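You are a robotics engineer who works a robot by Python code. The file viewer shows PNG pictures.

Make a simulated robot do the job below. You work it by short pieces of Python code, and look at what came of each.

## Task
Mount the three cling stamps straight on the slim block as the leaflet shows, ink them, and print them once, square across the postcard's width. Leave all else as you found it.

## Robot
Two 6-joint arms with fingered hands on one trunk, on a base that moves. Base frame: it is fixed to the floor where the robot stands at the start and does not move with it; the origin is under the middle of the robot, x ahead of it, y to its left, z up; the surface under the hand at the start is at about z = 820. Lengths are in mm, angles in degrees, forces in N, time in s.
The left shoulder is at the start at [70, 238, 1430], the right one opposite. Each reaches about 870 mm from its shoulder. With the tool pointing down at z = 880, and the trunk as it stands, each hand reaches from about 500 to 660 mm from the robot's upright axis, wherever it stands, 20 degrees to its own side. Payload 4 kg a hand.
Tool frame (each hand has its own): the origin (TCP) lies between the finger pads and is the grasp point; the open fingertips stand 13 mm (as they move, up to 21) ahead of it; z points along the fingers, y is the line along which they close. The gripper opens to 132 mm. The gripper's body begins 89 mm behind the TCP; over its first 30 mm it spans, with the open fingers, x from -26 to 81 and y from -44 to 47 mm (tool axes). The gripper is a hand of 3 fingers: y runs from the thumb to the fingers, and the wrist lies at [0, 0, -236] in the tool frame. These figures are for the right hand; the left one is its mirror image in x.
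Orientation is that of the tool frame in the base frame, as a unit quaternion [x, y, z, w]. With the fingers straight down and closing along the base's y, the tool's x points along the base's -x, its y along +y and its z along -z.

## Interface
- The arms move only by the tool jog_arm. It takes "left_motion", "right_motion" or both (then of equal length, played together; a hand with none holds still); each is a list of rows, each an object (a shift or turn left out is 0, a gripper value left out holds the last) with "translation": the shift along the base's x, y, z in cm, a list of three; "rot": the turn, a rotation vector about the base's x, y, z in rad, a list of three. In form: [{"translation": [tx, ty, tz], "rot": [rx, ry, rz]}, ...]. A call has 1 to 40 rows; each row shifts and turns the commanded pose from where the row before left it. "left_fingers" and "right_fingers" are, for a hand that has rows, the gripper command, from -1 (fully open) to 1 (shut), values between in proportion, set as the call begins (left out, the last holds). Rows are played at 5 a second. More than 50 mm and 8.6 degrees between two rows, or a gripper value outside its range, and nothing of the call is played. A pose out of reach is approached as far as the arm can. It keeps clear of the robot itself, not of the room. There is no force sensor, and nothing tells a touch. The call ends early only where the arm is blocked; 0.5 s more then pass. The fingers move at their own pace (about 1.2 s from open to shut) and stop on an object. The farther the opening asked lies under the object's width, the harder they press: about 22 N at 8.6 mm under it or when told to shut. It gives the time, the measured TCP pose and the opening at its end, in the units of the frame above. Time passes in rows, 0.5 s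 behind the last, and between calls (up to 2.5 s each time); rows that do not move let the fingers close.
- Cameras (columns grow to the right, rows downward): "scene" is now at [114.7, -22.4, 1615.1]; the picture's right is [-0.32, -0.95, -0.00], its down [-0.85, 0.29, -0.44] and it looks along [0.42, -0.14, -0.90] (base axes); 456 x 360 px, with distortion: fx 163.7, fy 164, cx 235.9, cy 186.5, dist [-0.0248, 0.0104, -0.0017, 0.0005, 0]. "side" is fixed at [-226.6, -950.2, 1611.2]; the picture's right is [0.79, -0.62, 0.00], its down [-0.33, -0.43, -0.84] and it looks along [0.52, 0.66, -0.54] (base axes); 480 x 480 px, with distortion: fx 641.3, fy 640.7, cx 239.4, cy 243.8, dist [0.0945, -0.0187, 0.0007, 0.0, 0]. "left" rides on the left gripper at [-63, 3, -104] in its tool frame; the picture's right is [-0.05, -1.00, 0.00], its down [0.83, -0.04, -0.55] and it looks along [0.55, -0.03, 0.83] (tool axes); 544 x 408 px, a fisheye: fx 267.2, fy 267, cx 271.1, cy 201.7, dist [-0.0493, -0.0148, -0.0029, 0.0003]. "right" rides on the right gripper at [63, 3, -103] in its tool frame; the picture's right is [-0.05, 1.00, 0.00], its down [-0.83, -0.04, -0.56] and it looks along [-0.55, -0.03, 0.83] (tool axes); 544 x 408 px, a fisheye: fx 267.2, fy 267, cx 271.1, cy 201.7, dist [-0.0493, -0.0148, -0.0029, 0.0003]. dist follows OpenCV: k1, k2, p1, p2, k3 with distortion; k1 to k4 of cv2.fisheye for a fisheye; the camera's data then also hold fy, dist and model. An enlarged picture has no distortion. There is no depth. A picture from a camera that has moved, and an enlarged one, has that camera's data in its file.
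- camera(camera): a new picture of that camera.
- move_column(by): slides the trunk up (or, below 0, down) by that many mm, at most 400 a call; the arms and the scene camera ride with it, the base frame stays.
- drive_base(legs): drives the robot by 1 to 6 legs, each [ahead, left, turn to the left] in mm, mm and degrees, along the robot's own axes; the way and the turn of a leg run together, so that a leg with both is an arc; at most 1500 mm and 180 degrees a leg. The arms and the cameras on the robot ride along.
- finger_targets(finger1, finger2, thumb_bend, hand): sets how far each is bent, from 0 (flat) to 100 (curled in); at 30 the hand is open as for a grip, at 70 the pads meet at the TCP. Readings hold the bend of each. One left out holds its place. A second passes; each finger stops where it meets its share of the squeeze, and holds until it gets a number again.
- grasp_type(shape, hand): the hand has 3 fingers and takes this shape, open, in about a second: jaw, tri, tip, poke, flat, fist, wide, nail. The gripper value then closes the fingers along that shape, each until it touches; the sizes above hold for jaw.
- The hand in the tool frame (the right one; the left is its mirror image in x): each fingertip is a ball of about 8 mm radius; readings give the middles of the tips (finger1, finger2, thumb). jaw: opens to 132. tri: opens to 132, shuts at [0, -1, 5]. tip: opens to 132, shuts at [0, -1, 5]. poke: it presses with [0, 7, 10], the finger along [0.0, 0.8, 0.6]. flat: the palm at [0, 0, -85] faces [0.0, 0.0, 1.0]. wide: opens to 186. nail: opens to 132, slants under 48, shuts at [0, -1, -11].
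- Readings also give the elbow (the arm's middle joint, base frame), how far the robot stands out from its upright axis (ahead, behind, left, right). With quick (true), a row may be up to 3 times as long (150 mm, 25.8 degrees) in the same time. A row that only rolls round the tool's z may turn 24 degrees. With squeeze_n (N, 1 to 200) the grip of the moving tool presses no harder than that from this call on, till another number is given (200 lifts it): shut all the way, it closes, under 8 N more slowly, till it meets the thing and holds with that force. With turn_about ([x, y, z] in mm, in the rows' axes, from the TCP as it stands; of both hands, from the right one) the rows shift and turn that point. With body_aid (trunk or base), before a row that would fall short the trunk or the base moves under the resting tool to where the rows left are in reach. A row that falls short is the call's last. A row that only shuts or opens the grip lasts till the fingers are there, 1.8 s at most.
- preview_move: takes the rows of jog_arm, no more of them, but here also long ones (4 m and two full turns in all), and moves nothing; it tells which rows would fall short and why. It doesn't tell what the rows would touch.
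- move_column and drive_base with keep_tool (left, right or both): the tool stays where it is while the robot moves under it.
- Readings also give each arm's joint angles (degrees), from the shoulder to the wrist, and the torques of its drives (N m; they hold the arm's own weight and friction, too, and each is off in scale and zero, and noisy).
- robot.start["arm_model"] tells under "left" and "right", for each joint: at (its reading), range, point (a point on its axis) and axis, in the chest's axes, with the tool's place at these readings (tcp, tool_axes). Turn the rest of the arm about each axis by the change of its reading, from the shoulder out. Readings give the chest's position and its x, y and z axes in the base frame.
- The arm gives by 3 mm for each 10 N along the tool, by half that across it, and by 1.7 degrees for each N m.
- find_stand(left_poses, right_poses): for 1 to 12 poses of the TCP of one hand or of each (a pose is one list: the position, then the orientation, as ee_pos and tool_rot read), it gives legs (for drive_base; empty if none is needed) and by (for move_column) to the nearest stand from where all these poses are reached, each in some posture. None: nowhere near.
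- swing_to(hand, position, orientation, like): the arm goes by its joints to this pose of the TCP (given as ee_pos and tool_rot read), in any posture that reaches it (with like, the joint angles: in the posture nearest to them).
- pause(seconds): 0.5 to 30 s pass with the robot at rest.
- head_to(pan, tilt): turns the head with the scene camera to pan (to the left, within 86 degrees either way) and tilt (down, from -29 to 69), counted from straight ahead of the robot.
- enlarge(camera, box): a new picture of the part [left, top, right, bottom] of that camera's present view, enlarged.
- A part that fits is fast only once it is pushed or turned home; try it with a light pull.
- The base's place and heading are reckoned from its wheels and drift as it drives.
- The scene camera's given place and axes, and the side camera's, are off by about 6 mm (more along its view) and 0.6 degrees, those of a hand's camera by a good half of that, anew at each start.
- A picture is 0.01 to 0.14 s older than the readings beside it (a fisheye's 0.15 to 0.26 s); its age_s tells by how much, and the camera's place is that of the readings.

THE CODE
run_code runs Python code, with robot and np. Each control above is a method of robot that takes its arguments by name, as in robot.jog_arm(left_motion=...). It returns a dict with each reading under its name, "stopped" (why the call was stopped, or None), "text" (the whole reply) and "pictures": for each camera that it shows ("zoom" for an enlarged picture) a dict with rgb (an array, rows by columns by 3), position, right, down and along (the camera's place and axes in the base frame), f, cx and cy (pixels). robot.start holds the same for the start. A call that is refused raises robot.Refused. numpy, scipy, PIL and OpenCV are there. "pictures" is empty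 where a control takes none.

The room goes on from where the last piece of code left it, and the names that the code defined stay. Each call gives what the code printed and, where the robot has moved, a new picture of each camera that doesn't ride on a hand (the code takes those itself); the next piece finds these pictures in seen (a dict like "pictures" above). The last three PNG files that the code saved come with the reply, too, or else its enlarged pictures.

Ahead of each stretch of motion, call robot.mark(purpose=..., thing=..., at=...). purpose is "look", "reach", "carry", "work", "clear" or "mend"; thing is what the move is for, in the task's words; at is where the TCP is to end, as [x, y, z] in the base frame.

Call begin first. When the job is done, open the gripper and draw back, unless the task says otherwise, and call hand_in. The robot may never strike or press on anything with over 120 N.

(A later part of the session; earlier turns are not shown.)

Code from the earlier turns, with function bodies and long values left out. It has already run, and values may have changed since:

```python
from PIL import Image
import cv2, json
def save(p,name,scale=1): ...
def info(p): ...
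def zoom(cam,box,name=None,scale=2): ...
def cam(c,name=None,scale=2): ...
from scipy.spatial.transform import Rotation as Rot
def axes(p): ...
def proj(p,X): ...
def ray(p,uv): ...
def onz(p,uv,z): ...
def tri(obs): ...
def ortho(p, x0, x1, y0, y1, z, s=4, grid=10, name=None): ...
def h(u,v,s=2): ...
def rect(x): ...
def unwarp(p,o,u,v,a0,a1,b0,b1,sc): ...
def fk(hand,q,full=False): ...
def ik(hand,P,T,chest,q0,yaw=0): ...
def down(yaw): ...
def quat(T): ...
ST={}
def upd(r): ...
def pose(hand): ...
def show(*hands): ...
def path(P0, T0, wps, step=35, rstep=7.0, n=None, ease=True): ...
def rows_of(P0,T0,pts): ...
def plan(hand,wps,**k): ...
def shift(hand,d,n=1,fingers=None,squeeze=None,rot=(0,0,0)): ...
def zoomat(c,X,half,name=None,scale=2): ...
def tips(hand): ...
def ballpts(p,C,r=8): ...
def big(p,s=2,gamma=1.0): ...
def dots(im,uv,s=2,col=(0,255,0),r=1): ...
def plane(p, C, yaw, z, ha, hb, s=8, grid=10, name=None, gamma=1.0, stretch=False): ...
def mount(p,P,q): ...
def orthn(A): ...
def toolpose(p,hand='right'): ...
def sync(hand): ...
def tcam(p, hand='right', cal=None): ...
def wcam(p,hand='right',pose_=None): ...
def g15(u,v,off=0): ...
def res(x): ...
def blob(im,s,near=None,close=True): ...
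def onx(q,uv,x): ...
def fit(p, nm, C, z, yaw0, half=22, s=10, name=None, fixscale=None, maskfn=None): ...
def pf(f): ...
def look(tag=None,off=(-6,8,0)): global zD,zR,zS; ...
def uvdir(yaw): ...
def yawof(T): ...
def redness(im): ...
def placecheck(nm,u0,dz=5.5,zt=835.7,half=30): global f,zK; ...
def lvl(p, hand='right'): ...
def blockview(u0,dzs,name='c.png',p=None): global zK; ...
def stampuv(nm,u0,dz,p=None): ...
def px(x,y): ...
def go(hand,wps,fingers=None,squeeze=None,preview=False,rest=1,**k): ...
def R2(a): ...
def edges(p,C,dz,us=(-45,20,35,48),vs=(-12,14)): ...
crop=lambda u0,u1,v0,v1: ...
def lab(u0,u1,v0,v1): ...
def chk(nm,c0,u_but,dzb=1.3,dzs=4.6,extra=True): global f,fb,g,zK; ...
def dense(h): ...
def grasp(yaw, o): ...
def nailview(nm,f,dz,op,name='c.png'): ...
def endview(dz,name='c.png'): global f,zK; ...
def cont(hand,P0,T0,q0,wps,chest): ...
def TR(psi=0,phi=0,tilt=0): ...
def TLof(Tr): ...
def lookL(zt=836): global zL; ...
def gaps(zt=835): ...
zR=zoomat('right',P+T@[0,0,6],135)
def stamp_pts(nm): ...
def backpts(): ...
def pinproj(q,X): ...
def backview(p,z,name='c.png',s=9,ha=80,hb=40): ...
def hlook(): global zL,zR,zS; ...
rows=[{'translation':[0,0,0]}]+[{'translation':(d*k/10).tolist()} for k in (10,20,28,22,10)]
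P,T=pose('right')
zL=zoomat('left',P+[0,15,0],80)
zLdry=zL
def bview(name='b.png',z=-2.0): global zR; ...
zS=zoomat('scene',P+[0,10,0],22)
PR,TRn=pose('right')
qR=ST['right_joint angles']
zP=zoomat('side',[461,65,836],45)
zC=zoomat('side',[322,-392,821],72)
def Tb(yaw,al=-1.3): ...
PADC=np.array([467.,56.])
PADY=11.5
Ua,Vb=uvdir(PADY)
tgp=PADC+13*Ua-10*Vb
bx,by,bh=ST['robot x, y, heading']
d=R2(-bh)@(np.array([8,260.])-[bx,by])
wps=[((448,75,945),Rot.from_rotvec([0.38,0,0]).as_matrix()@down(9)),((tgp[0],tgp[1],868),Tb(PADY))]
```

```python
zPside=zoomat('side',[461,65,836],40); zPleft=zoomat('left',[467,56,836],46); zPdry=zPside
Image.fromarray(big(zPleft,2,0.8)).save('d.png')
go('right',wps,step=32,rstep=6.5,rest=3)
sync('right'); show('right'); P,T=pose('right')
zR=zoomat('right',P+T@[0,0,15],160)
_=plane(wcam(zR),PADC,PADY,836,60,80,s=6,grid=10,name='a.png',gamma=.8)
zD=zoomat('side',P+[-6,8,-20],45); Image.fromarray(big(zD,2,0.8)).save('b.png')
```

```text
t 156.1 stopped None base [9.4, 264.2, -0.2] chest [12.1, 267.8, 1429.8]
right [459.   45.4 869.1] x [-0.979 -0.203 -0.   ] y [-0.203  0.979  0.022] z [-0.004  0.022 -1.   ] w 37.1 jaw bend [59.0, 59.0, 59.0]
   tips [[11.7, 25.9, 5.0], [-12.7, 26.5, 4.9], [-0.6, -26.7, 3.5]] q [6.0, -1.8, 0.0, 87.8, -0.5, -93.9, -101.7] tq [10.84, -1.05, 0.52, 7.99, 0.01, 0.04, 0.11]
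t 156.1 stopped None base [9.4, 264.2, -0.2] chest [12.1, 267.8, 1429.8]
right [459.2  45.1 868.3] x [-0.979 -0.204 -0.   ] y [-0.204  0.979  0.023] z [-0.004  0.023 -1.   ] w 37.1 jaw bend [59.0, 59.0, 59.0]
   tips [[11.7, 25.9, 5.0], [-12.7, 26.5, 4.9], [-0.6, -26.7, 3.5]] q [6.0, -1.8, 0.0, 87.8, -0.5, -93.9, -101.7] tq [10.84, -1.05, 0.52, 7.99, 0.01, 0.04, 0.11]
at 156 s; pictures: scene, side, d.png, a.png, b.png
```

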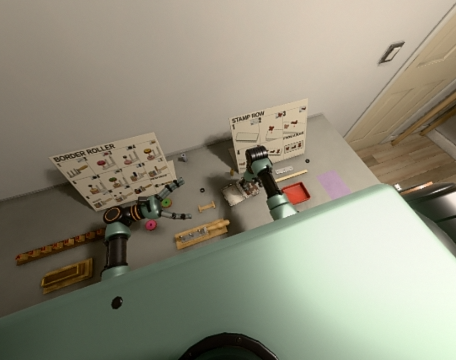

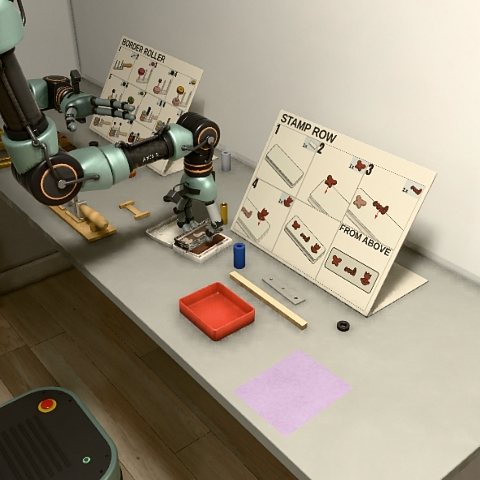

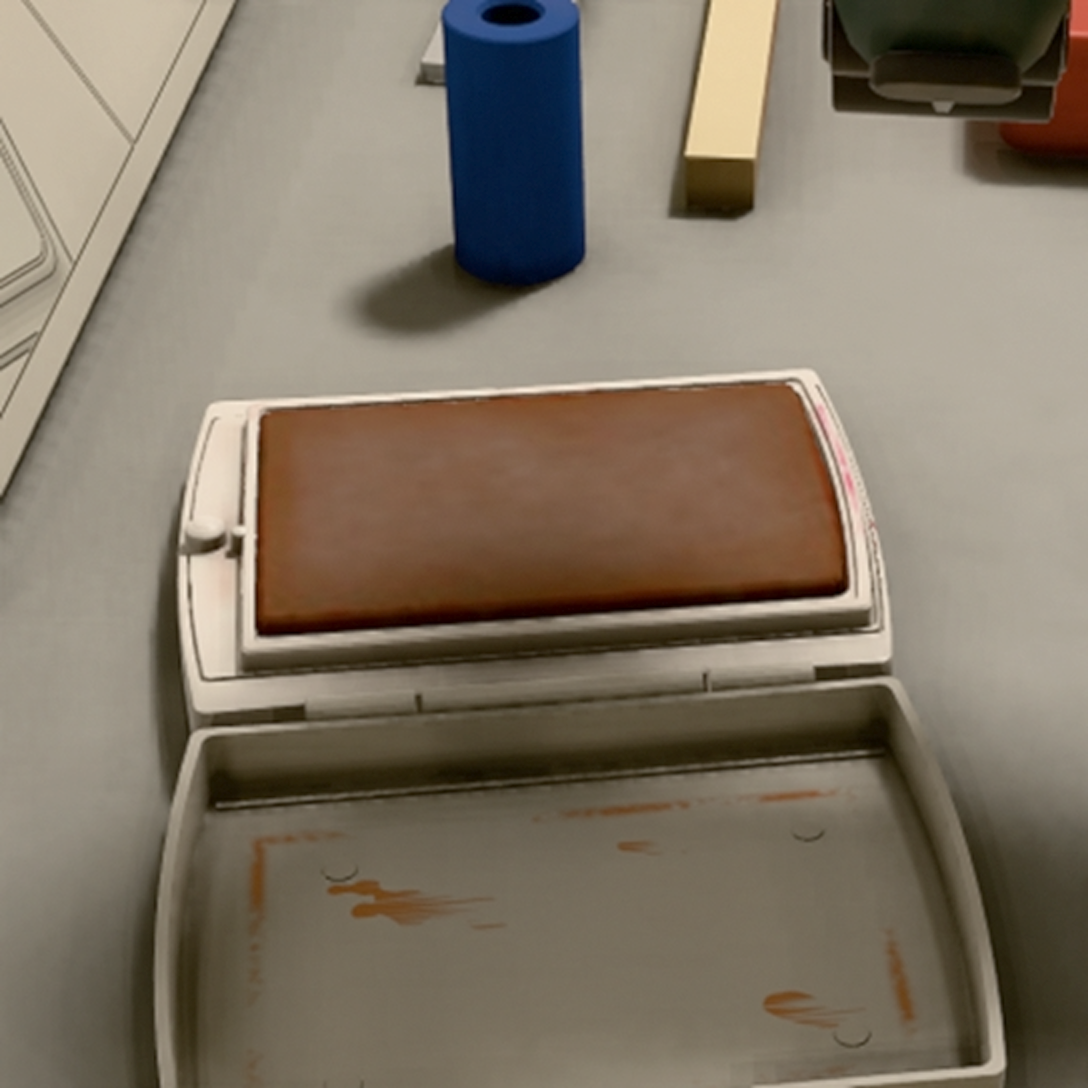

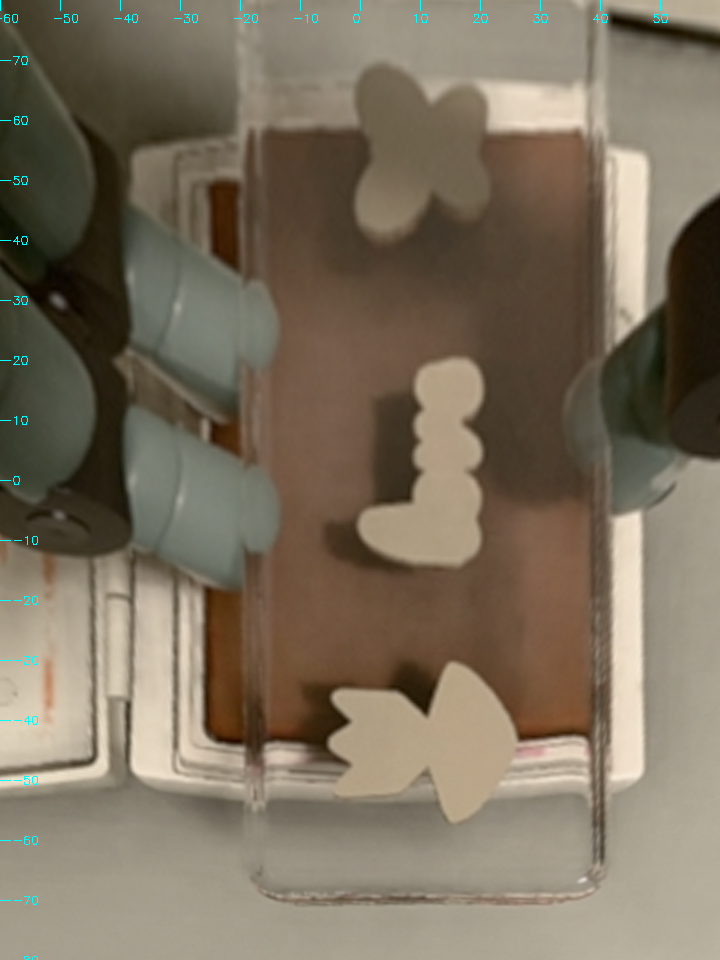

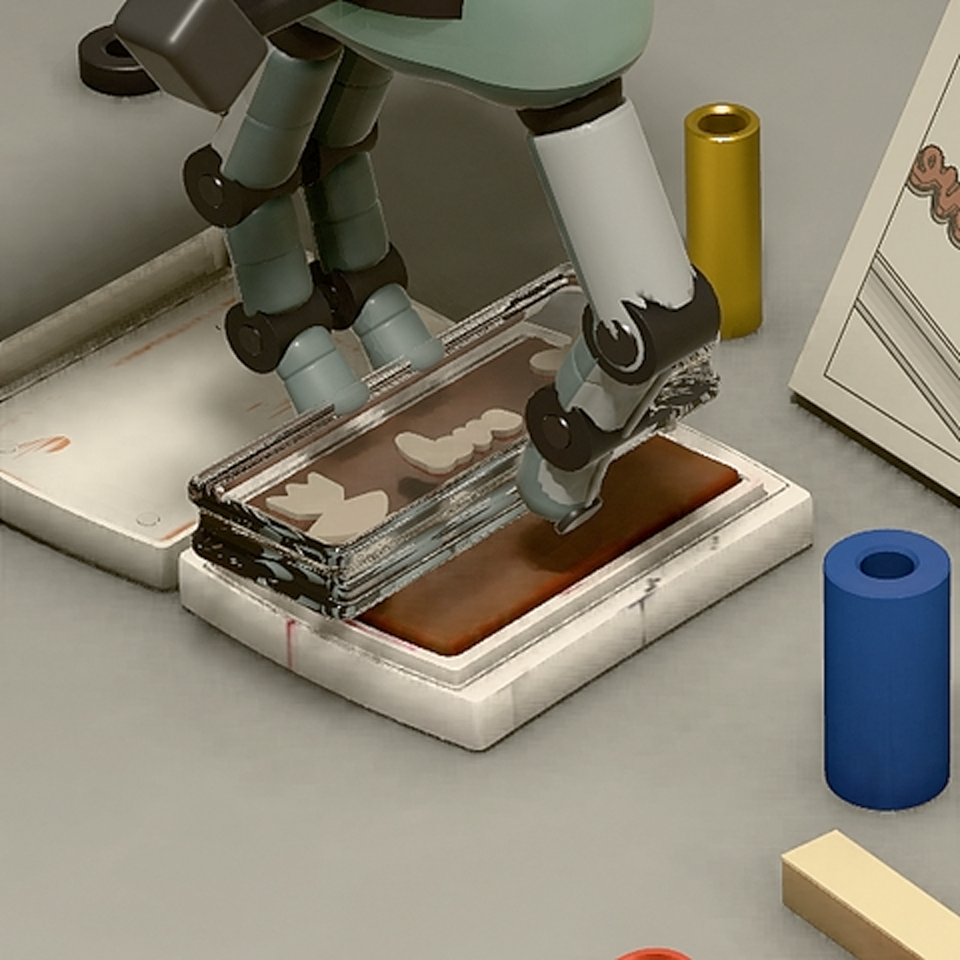

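```python
P,T=pose('right'); d=2.3*Vb-1.0*Ua
robot.mark(purpose='work',thing='ink pad',at=[P[0]+d[0],P[1]+d[1],850])
rows=[{'translation':[d[0]/10,d[1]/10,-0.7]},{'translation':[0,0,-0.6]},{'translation':[0,0,-0.45]},{'translation':[0,0,-0.4]},{'translation':[0,0,0]}]
upd(robot.jog_arm(right_motion=rows))
def plook():
    global zR,zD,zL
    sync('right'); show('right'); P,T=pose('right')
    bview('a.png')
    zD=zoomat('side',P+[-6,8,-10],40); Image.fromarray(big(zD,2,0.8)).save('b.png')
    zL=zoomat('left',P+[0,0,-10],46); Image.fromarray(big(zL,2,0.7)).save('c.png')
plook()
```

```text
t 157.1 stopped None base [9.4, 264.2, -0.2] chest [7.9, 268.4, 1430.2]
right [461.1  46.9 854.4] x [-0.979 -0.205 -0.006] y [-0.205  0.979  0.022] z [ 0.001  0.023 -1.   ] w 37.2 jaw bend [60.0, 59.0, 59.0]
   tips [[11.5, 26.1, 4.6], [-11.5, 25.6, 4.2], [-0.6, -26.7, 3.5]] q [6.7, -1.8, 0.0, 84.1, -0.5, -90.8, -101.7] tq [6.84, -0.15, 0.85, 2.4, -0.09, 0.54, 0.03]
at 157 s; pictures: scene, side, a.png, b.png, c.png
```

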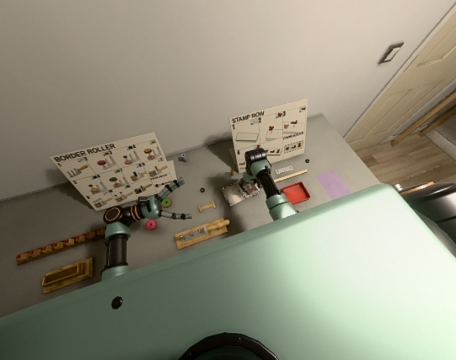

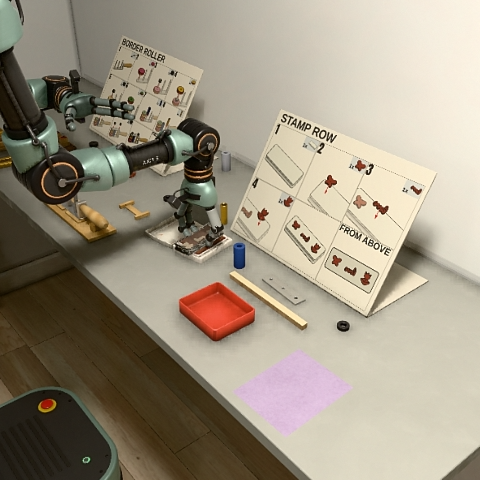

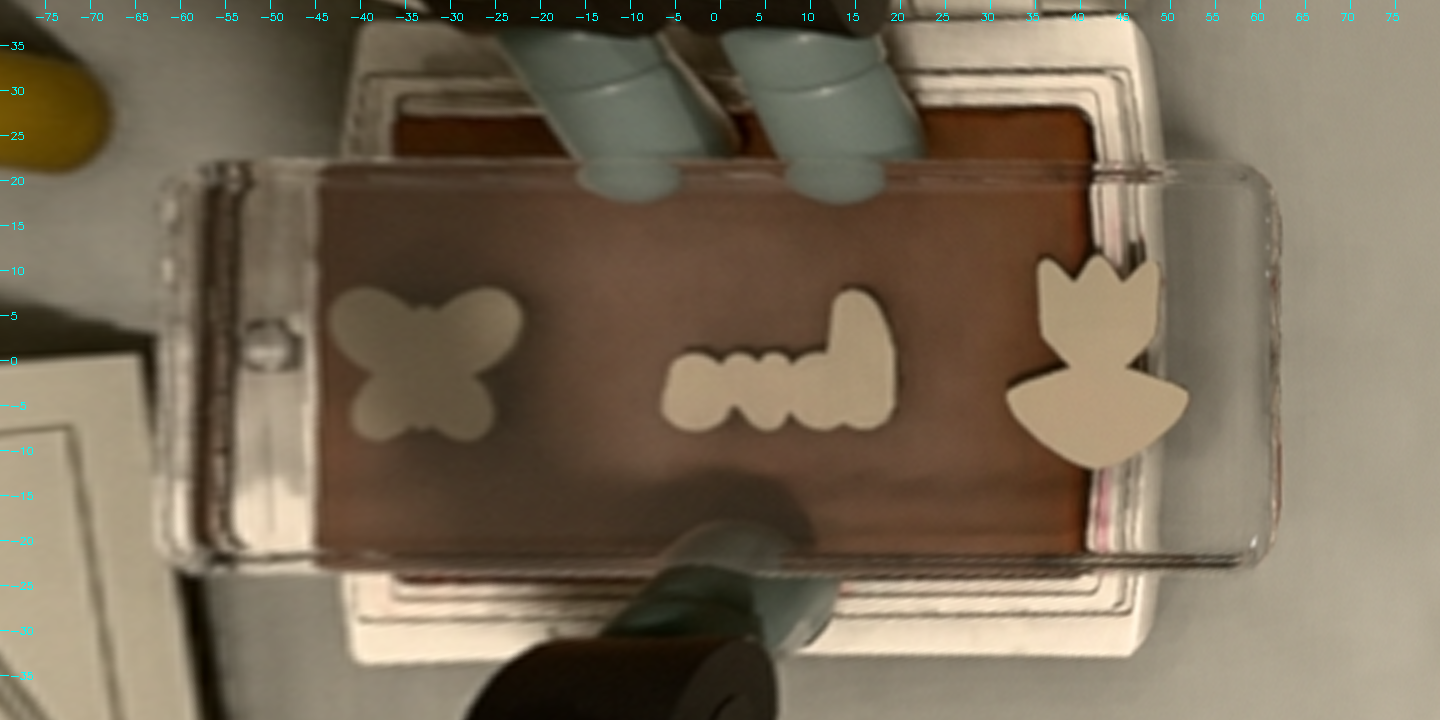

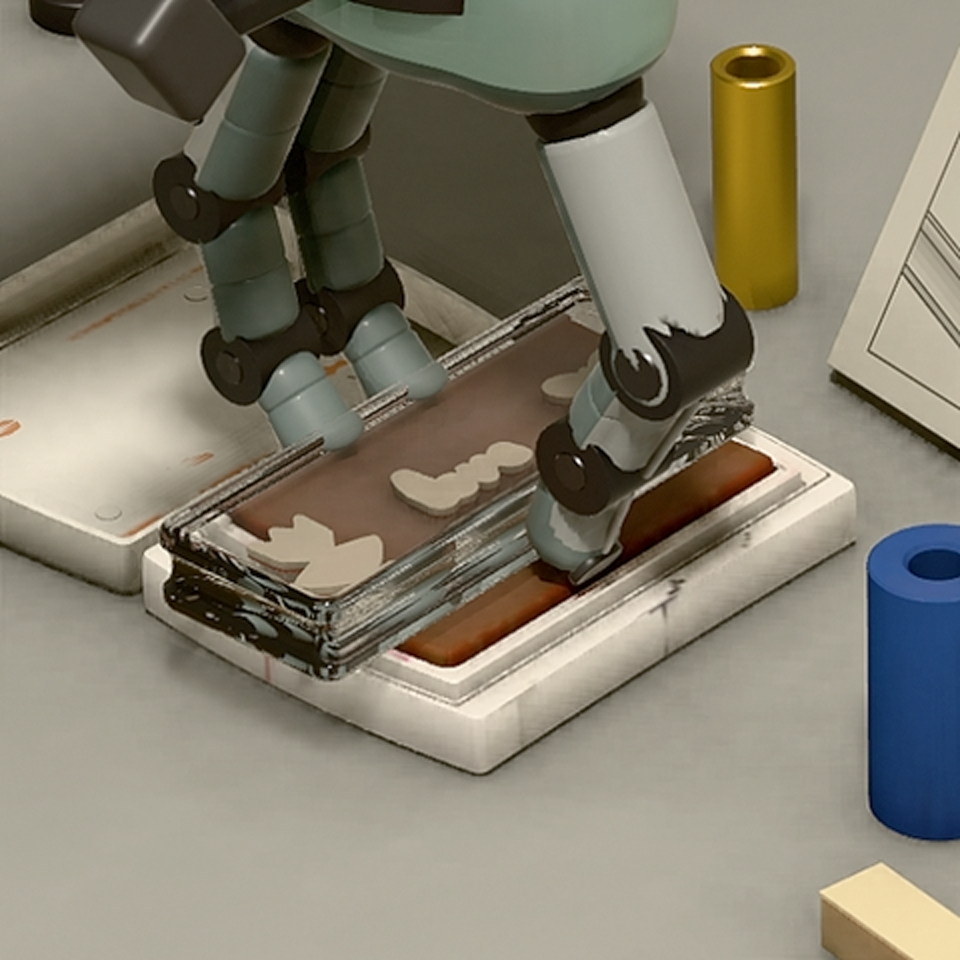

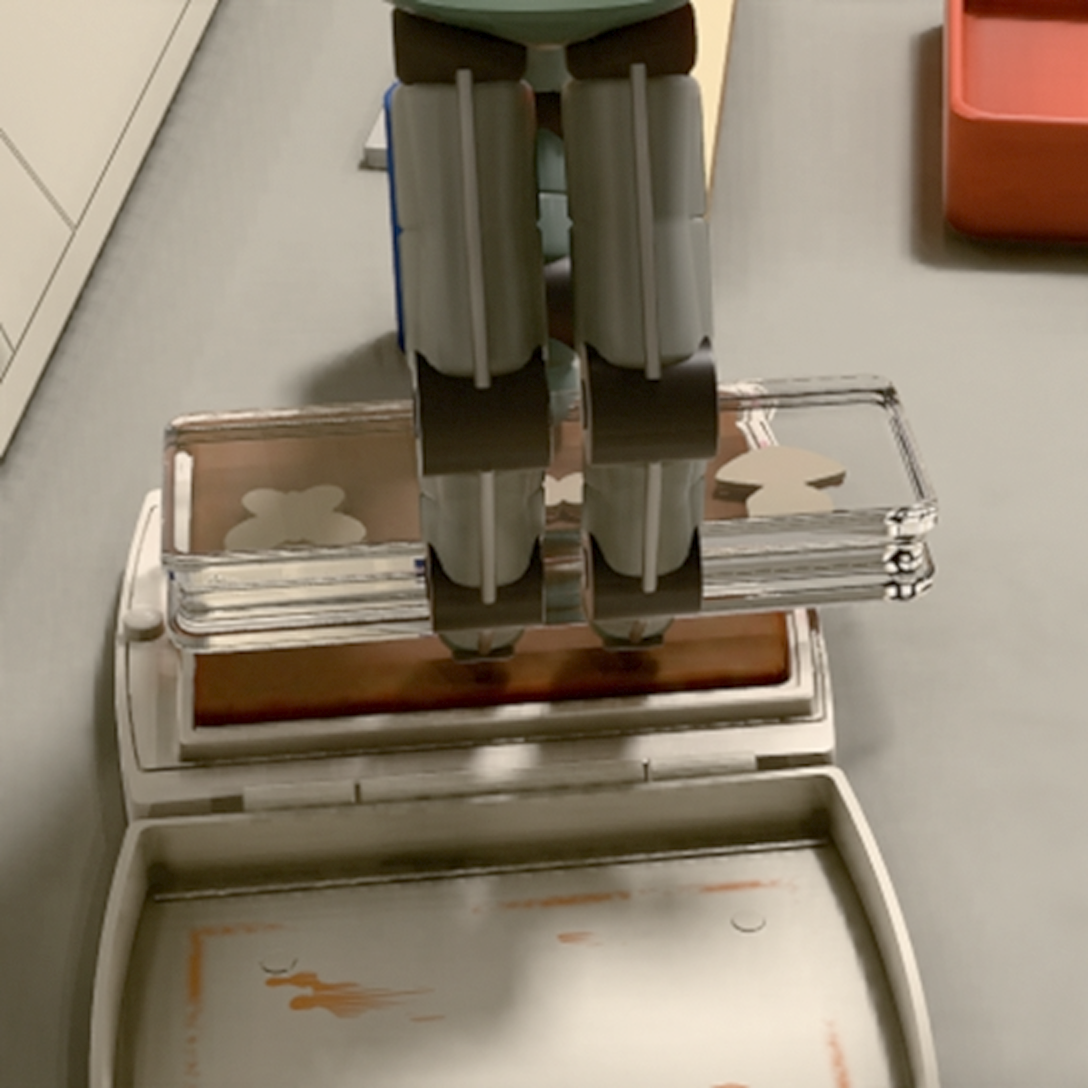

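```python
d=17*Vb
P,T=pose('right'); robot.mark(purpose='work',thing='ink pad',at=[P[0]+d[0],P[1]+d[1],853])
Z=lambda z,xy=(0,0):{'translation':[xy[0]/10,xy[1]/10,z/10]}
upd(robot.jog_arm(right_motion=[Z(-2),Z(0),Z(0),Z(4),Z(6),Z(7),Z(3)])); show('right')
upd(robot.jog_arm(right_motion=[Z(1,d*.5),Z(-1,d*.5),Z(-4),Z(-6),Z(-5.5),Z(-4.5),Z(0)]))
plook()
```

```text
t 159.6 stopped None base [9.4, 264.2, -0.2] chest [10.9, 267.2, 1430.1]
right [460.3  46.1 864.1] x [-0.979 -0.203 -0.   ] y [-0.203  0.979  0.022] z [-0.004  0.022 -1.   ] w 38.7 jaw bend [59.0, 59.0, 59.0]
   tips [[11.5, 26.1, 4.6], [-11.5, 25.6, 4.2], [0.2, -26.3, 3.5]] q [6.3, -1.9, 0.0, 86.9, -0.6, -93.3, -101.7] tq [10.7, 0.02, 0.65, 8.75, 0.12, -0.12, 0.07]
t 161.1 stopped None base [9.4, 264.2, -0.2] chest [8.0, 269.3, 1430.4]
right [477.4  50.3 852.7] x [-0.979 -0.203 -0.006] y [-0.203  0.979  0.024] z [ 0.001  0.024 -1.   ] w 38.8 jaw bend [59.0, 59.0, 59.0]
   tips [[11.5, 26.1, 4.6], [-11.5, 25.6, 4.2], [0.2, -26.3, 3.5]] q [9.7, -2.1, 0.0, 80.2, -0.7, -89.9, -101.5] tq [6.64, 0.23, 0.41, 2.0, 0.14, 0.46, 0.08]
at 161 s; pictures: scene, side, a.png, b.png, c.png
```

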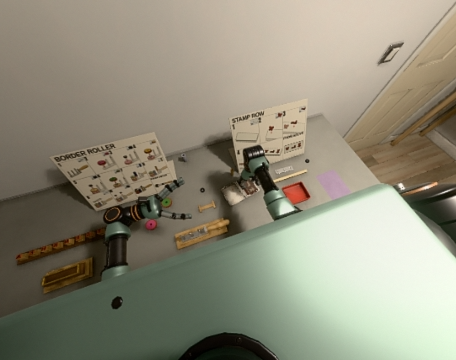

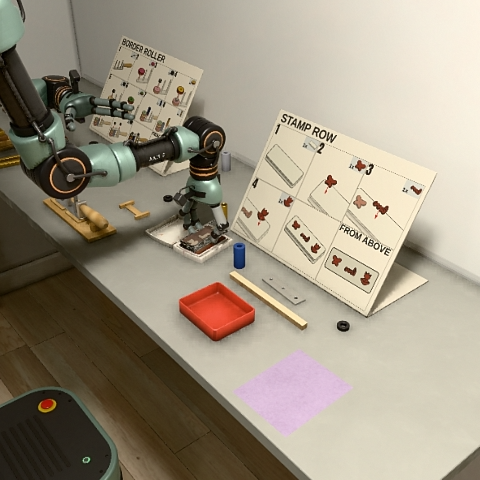

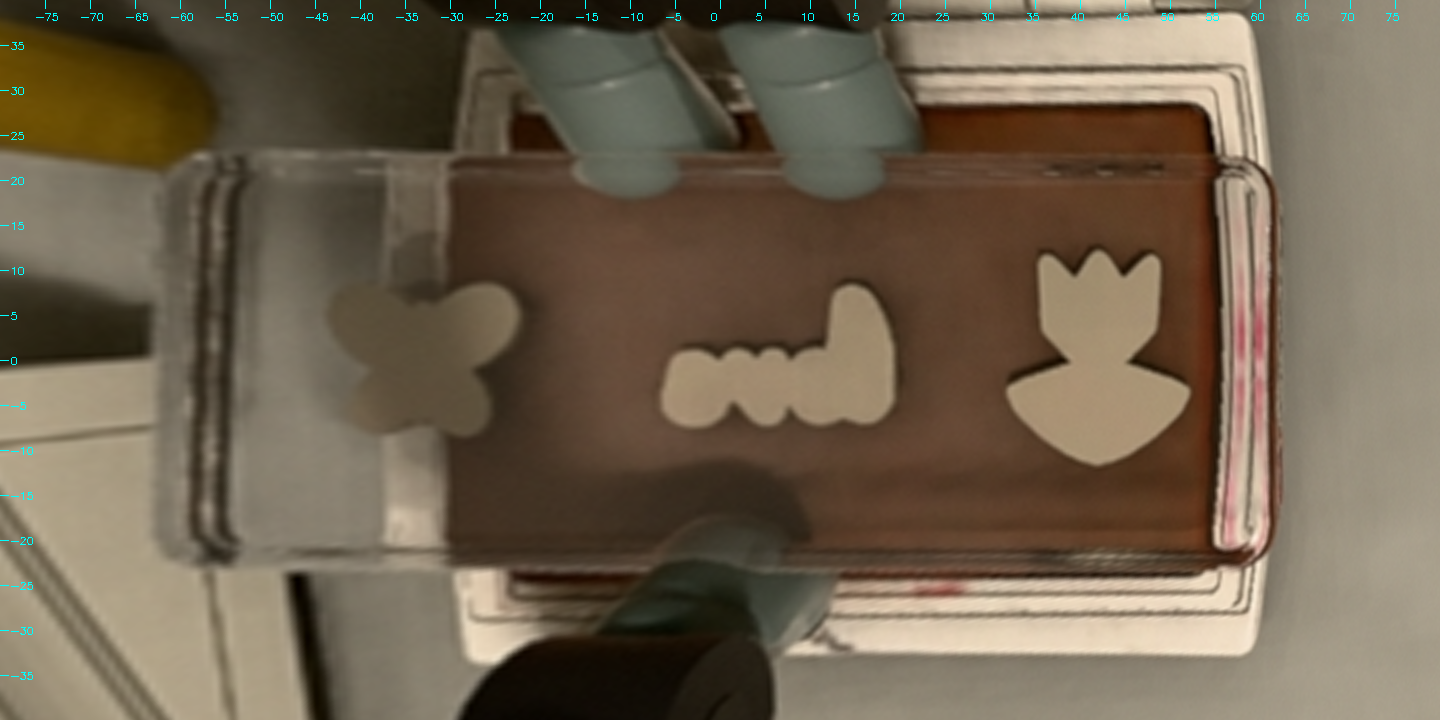

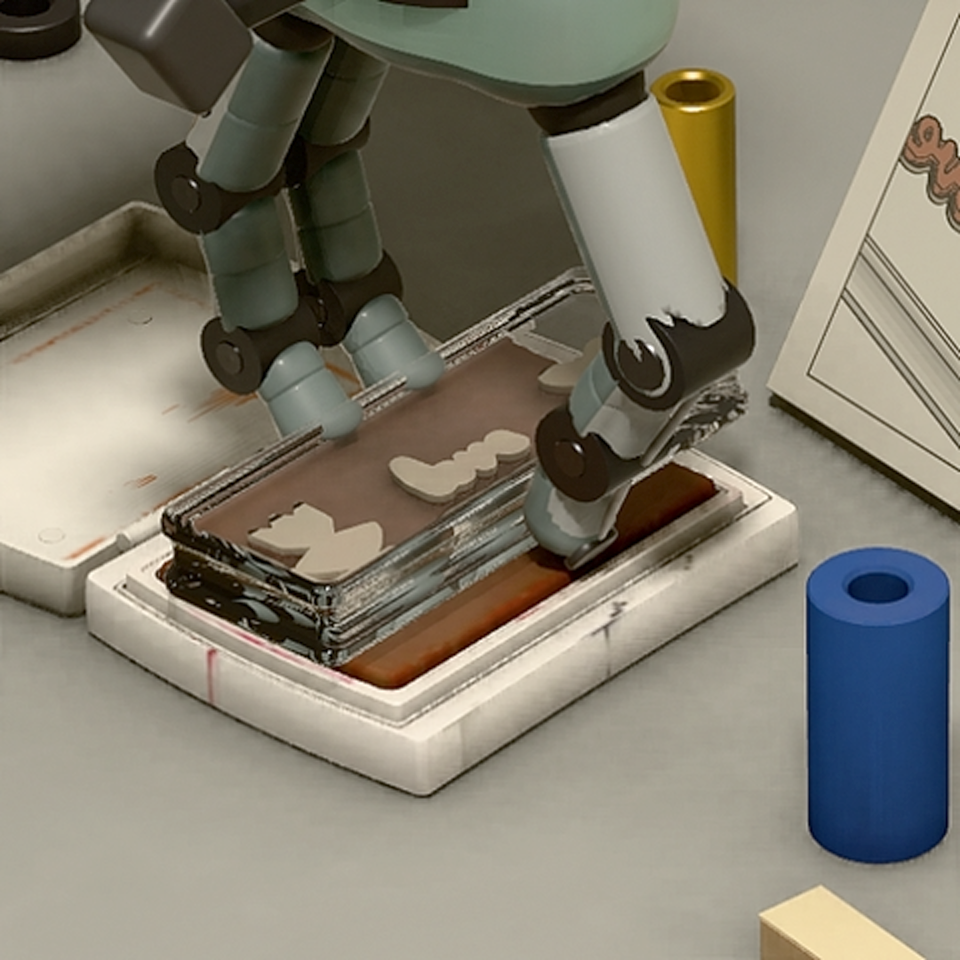

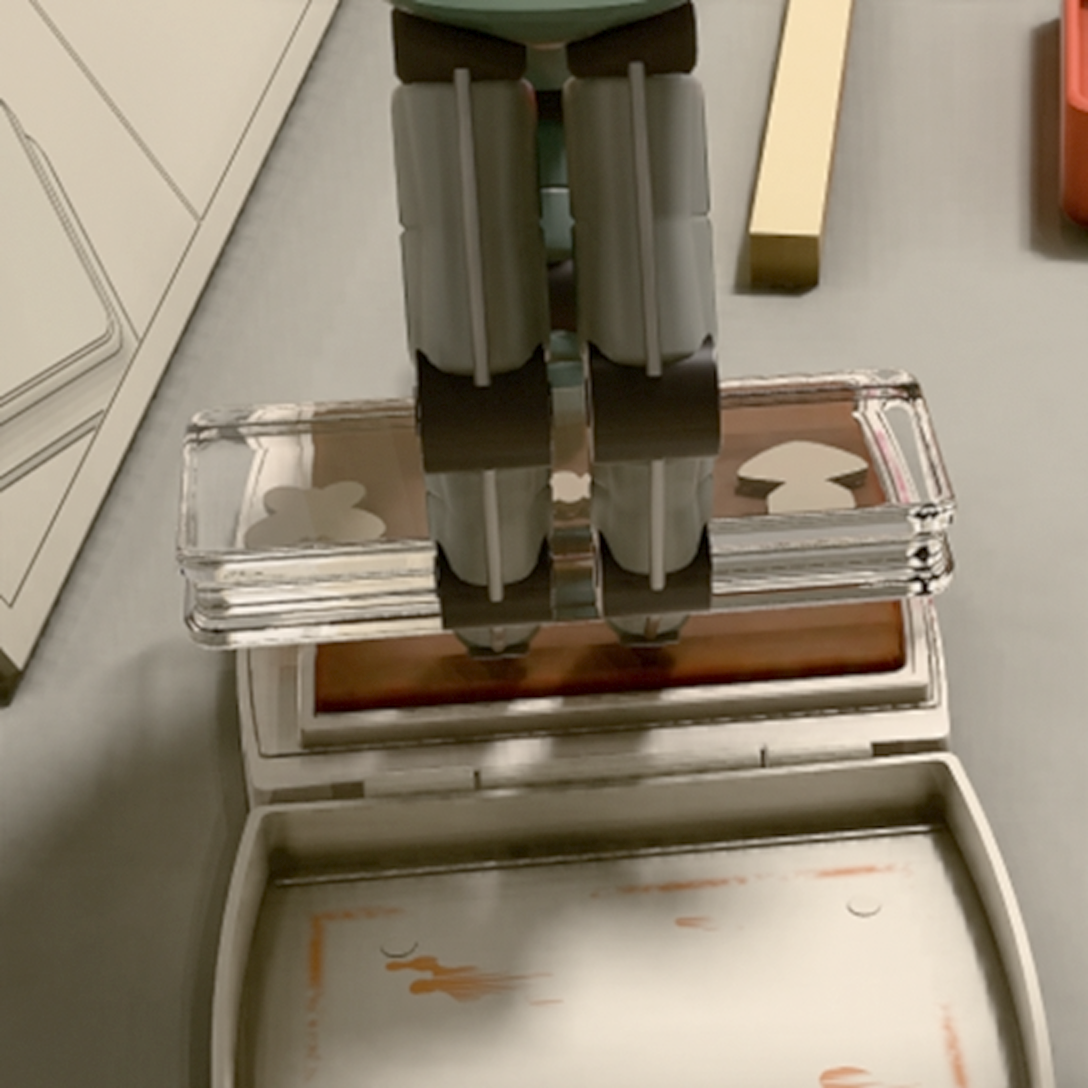

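```python
P,T=pose('right')
rows=[Z(-1),Z(0),Z(0),Z(5),Z(7),Z(9),Z(14)]
P0=np.array([477.0,49.5,845.-1+35]); T0=Tb(PADY)
Pk=np.array([450,25,955.]); Tk=Rot.from_rotvec([np.radians(48),0,0]).as_matrix()@down(0)
rows2=rows_of(P0,T0,path(P0,T0,[(P0+[-6,-3,32],Rot.from_rotvec([np.radians(12),0,0]).as_matrix()@down(9)),(Pk,Tk)],step=30,rstep=7.5))
r=robot.preview_move(right_motion=rows+rows2); print(len(rows+rows2),r['text'])
if 'every row is in reach' in r['text']:
    robot.mark(purpose='look',thing='inked stamps',at=Pk.tolist())
    upd(robot.jog_arm(right_motion=rows+rows2)); sync('right'); show('right'); P,T=pose('right')
    zL=zoomat('left',P+T@[0,0,15],46); Image.fromarray(big(zL,2,0.6)).save('a.png')
    bview('b.png')
    zD=zoomat('side',[461,65,836],40); Image.fromarray(big(zD,2,0.8)).save('c.png')
```

```text
15 every row is in reach
right fingertips at the last pose, as now bent (base frame): [[438.0, 45.0, 972.0], [462.0, 45.0, 972.0], [450.0, 10.0, 934.0]]
t 164.6 stopped None base [9.4, 264.2, -0.2] chest [12.1, 266.5, 1430.1]
right [449.8  23.6 955. ] x [-1.     0.001 -0.001] y [-0.     0.67   0.743] z [ 0.002  0.743 -0.67 ] w 38.9 jaw bend [59.0, 59.0, 59.0]
   tips [[12.0, 27.0, 4.0], [-12.6, 26.9, 4.0], [-0.1, -24.9, 2.6]] q [5.3, 27.3, 0.0, 82.6, 74.9, -91.6, -93.4] tq [10.15, 6.09, 0.73, 7.39, 0.9, -0.05, 0.02]
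at 165 s; pictures: scene, side, a.png, b.png, c.png
```

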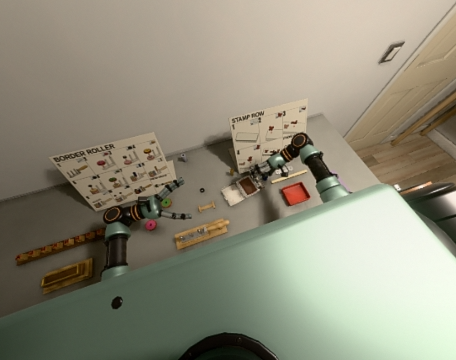

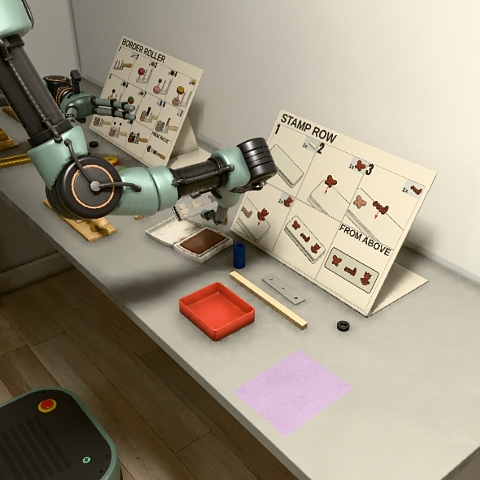

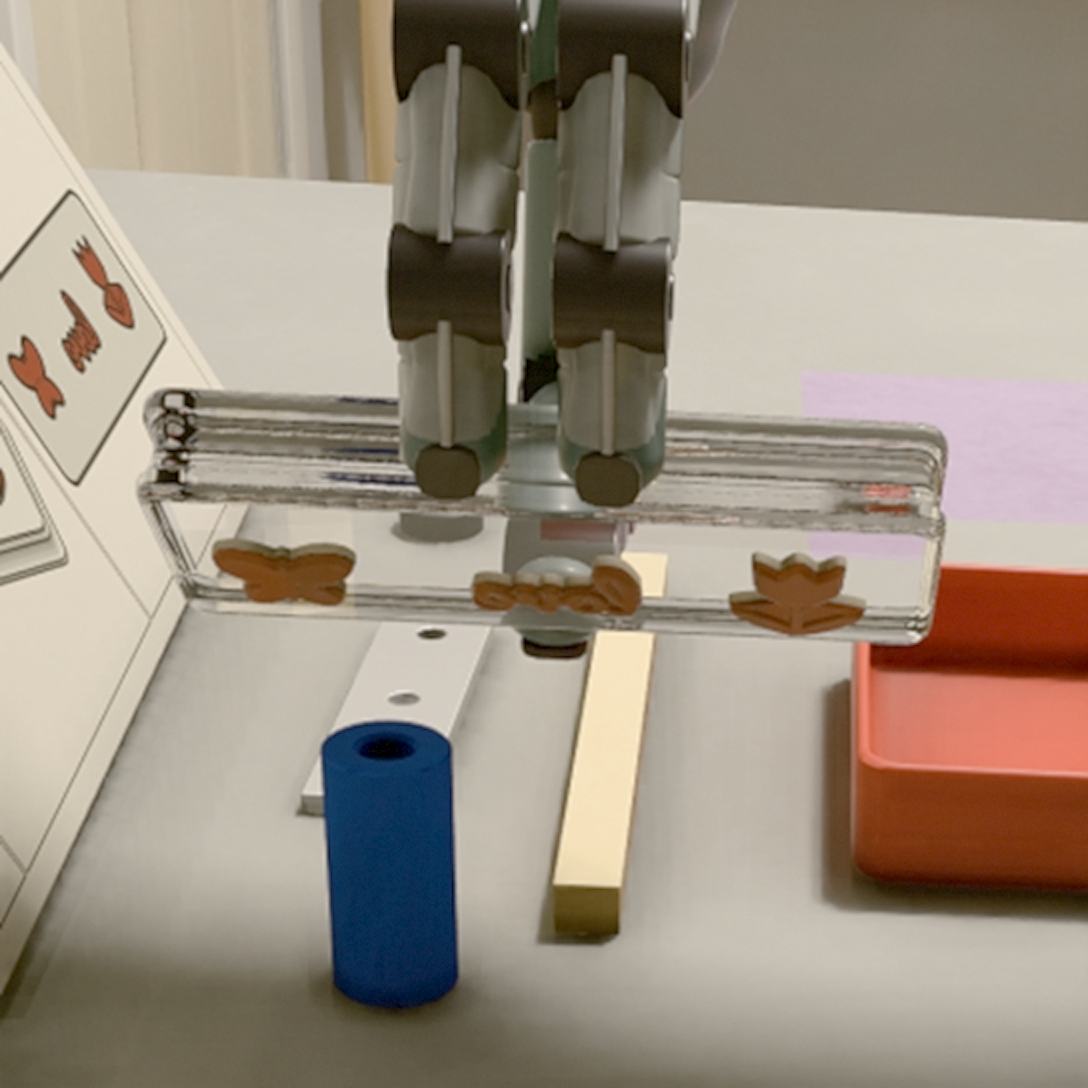

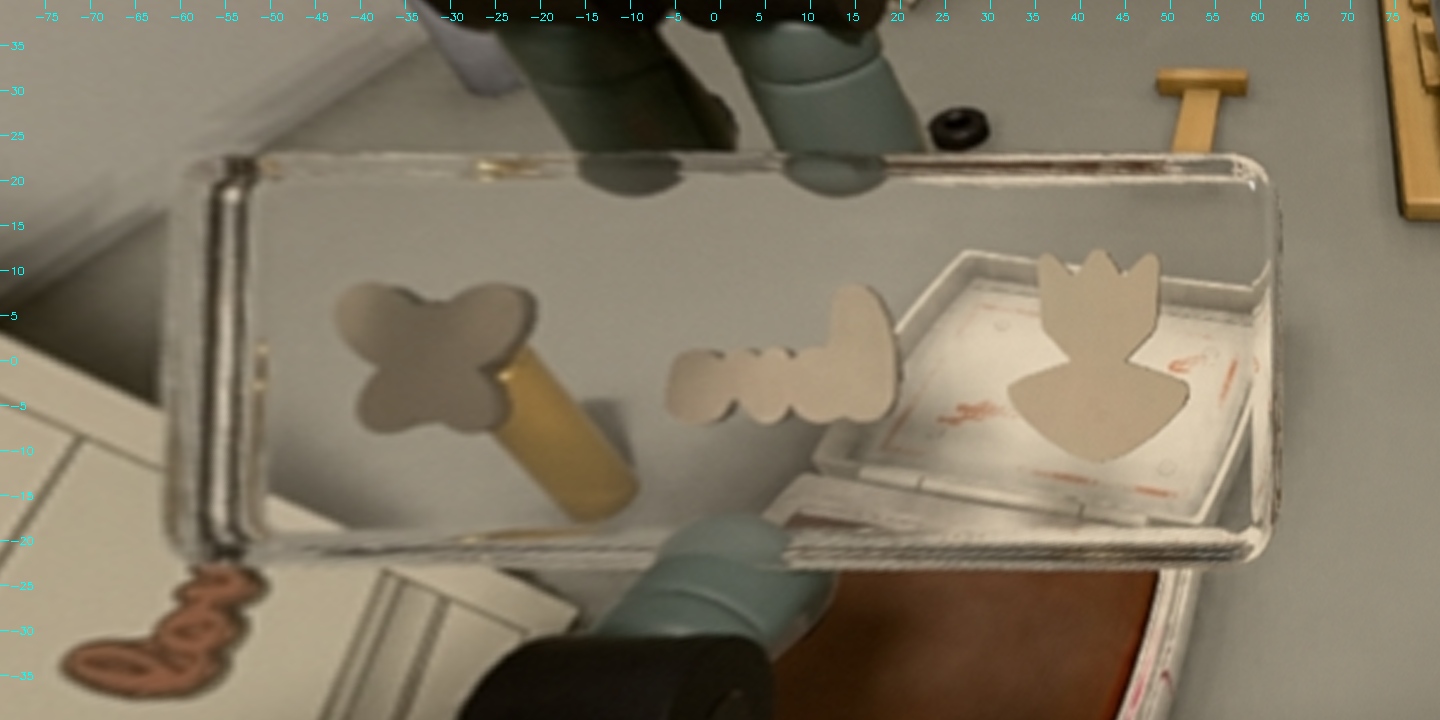

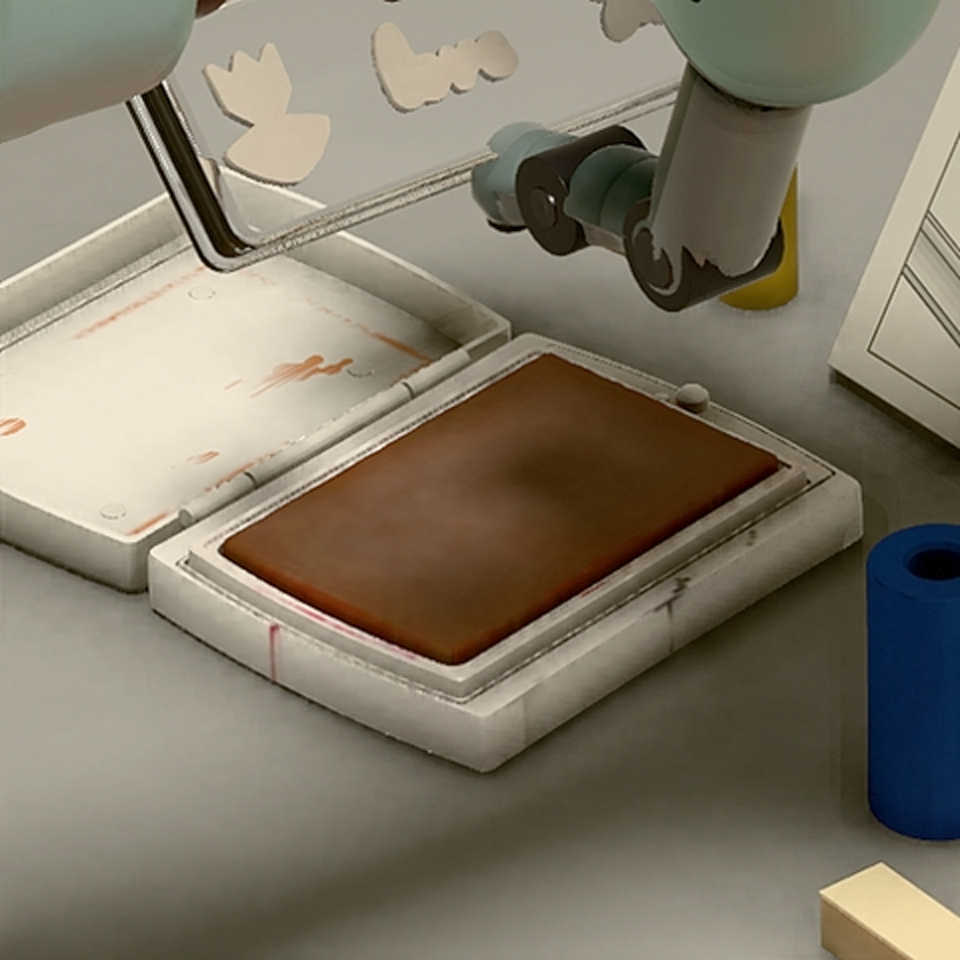

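```python
P,T=pose('right')
zLi=zoomat('left',P+T@[0,0,15],46)
def faceview(p,P,T,s=12,g=0.55):
    q=wcam(p,'left')
    im=unwarp(q,P+T@[0,0,15],T[:,0],T[:,1],-60,60,-20,20,s); return (255*(im/255.)**g).astype(np.uint8),im
a,ra=faceview(zLi,P,T)
b,rb=faceview(zLdry,np.array([408,-173.7,1050.8]),np.array([[-1,-0.006,-0.001],[-0.001,0.009,1],[-0.006,1,-0.009]]).T)
Image.fromarray(np.vstack([a,b])).save('a.png')
for nm,r_ in (('ink',ra),('dry',rb)):
    for (u,v) in ((-46,4),(-35,4),(-44,-5),(-36,-5),(-10,-4),(0,-4),(11,0),(38,6),(33,-7),(44,-7),(35.5,-3),(41.5,-3)):
        c=r_[int((20-v)*12)-5:int((20-v)*12)+5,int((u+60)*12)-5:int((u+60)*12)+5].reshape(-1,3).mean(0)
        print(nm,(u,v),c.round(),round(c[1]/c[0],2),end=' | ')
    print()
```

```text
ink (-46, 4) [71. 29.  5.] 0.41 | ink (-35, 4) [62. 27.  4.] 0.44 | ink (-44, -5) [68. 27.  5.] 0.4 | ink (-36, -5) [65. 33. 10.] 0.51 | ink (-10, -4) [61. 30. 10.] 0.49 | ink (0, -4) [67. 53. 36.] 0.79 | ink (11, 0) [62. 27.  5.] 0.43 | ink (38, 6) [73. 34. 11.] 0.46 | ink (33, -7) [70. 33. 13.] 0.48 | ink (44, -7) [124. 114. 101.] 0.91 | ink (35.5, -3) [66. 29.  7.] 0.44 | ink (41.5, -3) [49. 16.  0.] 0.32 | 
dry (-46, 4) [85. 28.  3.] 0.33 | dry (-35, 4) [86. 30.  3.] 0.35 | dry (-44, -5) [86. 29.  3.] 0.33 | dry (-36, -5) [85. 28.  3.] 0.33 | dry (-10, -4) [78. 27.  3.] 0.34 | dry (0, -4) [64. 18.  1.] 0.28 | dry (11, 0) [79. 26.  3.] 0.34 | dry (38, 6) [78. 26.  2.] 0.34 | dry (33, -7) [79. 27.  2.] 0.34 | dry (44, -7) [67. 21.  2.] 0.31 | dry (35.5, -3) [73. 23.  1.] 0.32 | dry (41.5, -3) [71. 23.  2.] 0.32 |
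at 165 s; pictures: a.png
```

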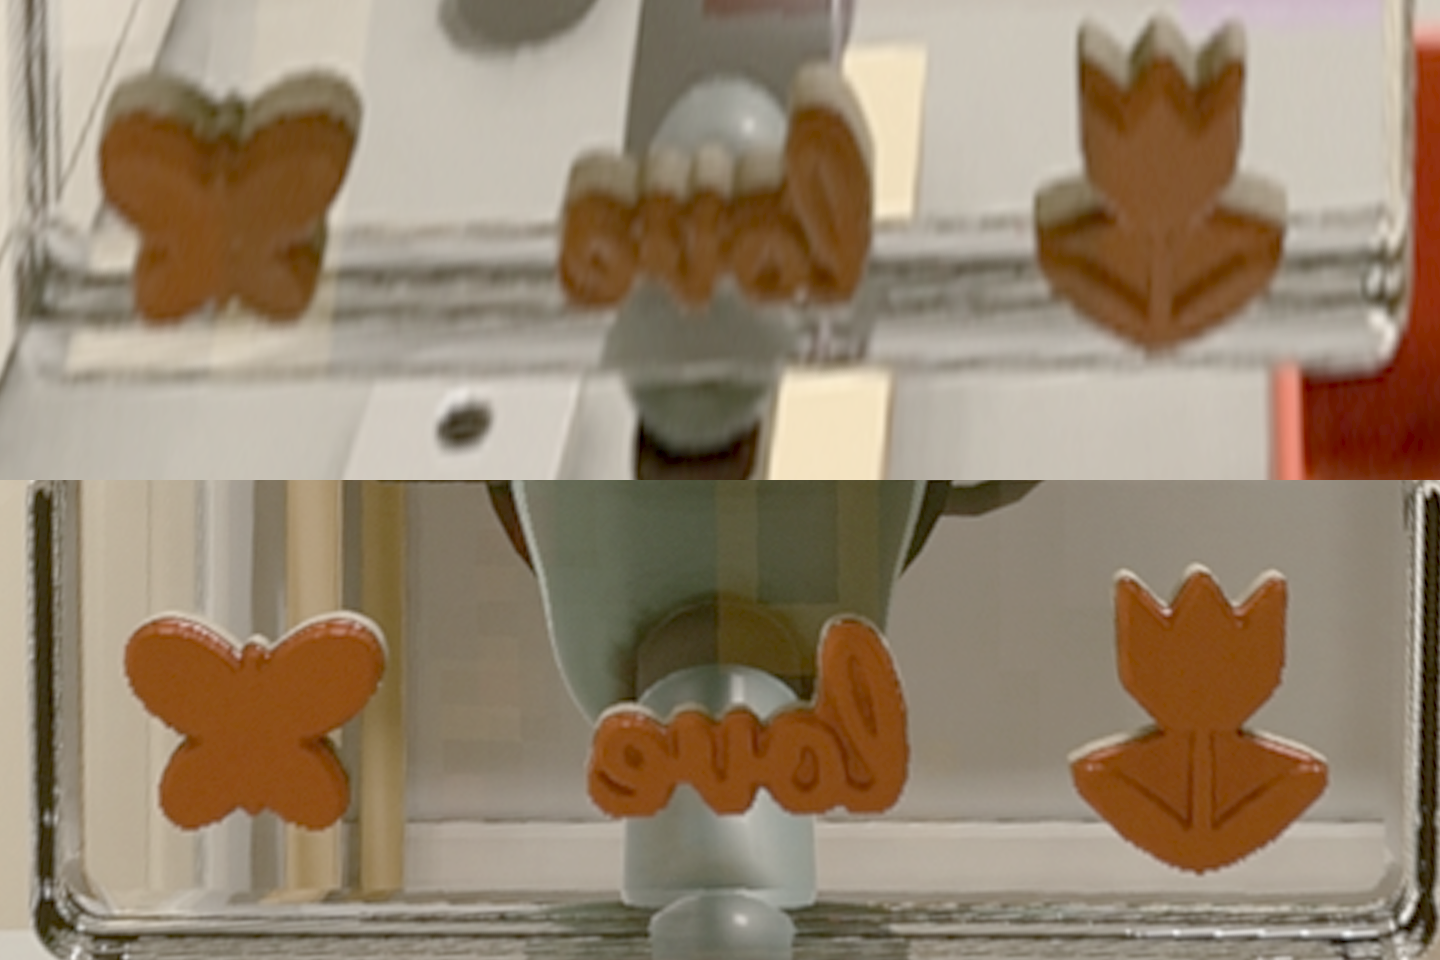

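```python
def huemap(r_):
    x=cv2.GaussianBlur(r_.astype(np.float32),(0,0),4)
    lin=(x/255)**2.2
    h_=(x[...,1]-x[...,2])/np.maximum(x[...,0]-x[...,2],1)
    m=(x[...,0]-x[...,2])>38
    c=cv2.applyColorMap(np.clip((h_-0.25)/0.25*255,0,255).astype(np.uint8),cv2.COLORMAP_JET)[...,::-1].copy(); c[~m]=255
    return c
Image.fromarray(np.vstack([huemap(ra),huemap(rb)])).save('a.png')
x=np.array(zLi['rgb']).astype(float); H,W=x.shape[:2]; print(H,W)
crop=x[255:330,90:450]
Image.fromarray(cv2.resize(np.clip(crop*2.4,0,255).astype(np.uint8),None,fx=4,fy=4,interpolation=cv2.INTER_CUBIC)).save('b.png')
y=np.array(zPleft['rgb']).astype(float); print('felt',y[290:300,200:260].reshape(-1,3).mean(0), y[215:230,140:150].reshape(-1,3).mean(0))
print(seen.keys())
```

```text
544 544
felt [72.64333333 39.40666667 13.91166667] [108.38        63.65333333  34.70666667]
dict_keys(['scene', 'side'])
at 165 s; pictures: a.png, b.png
```

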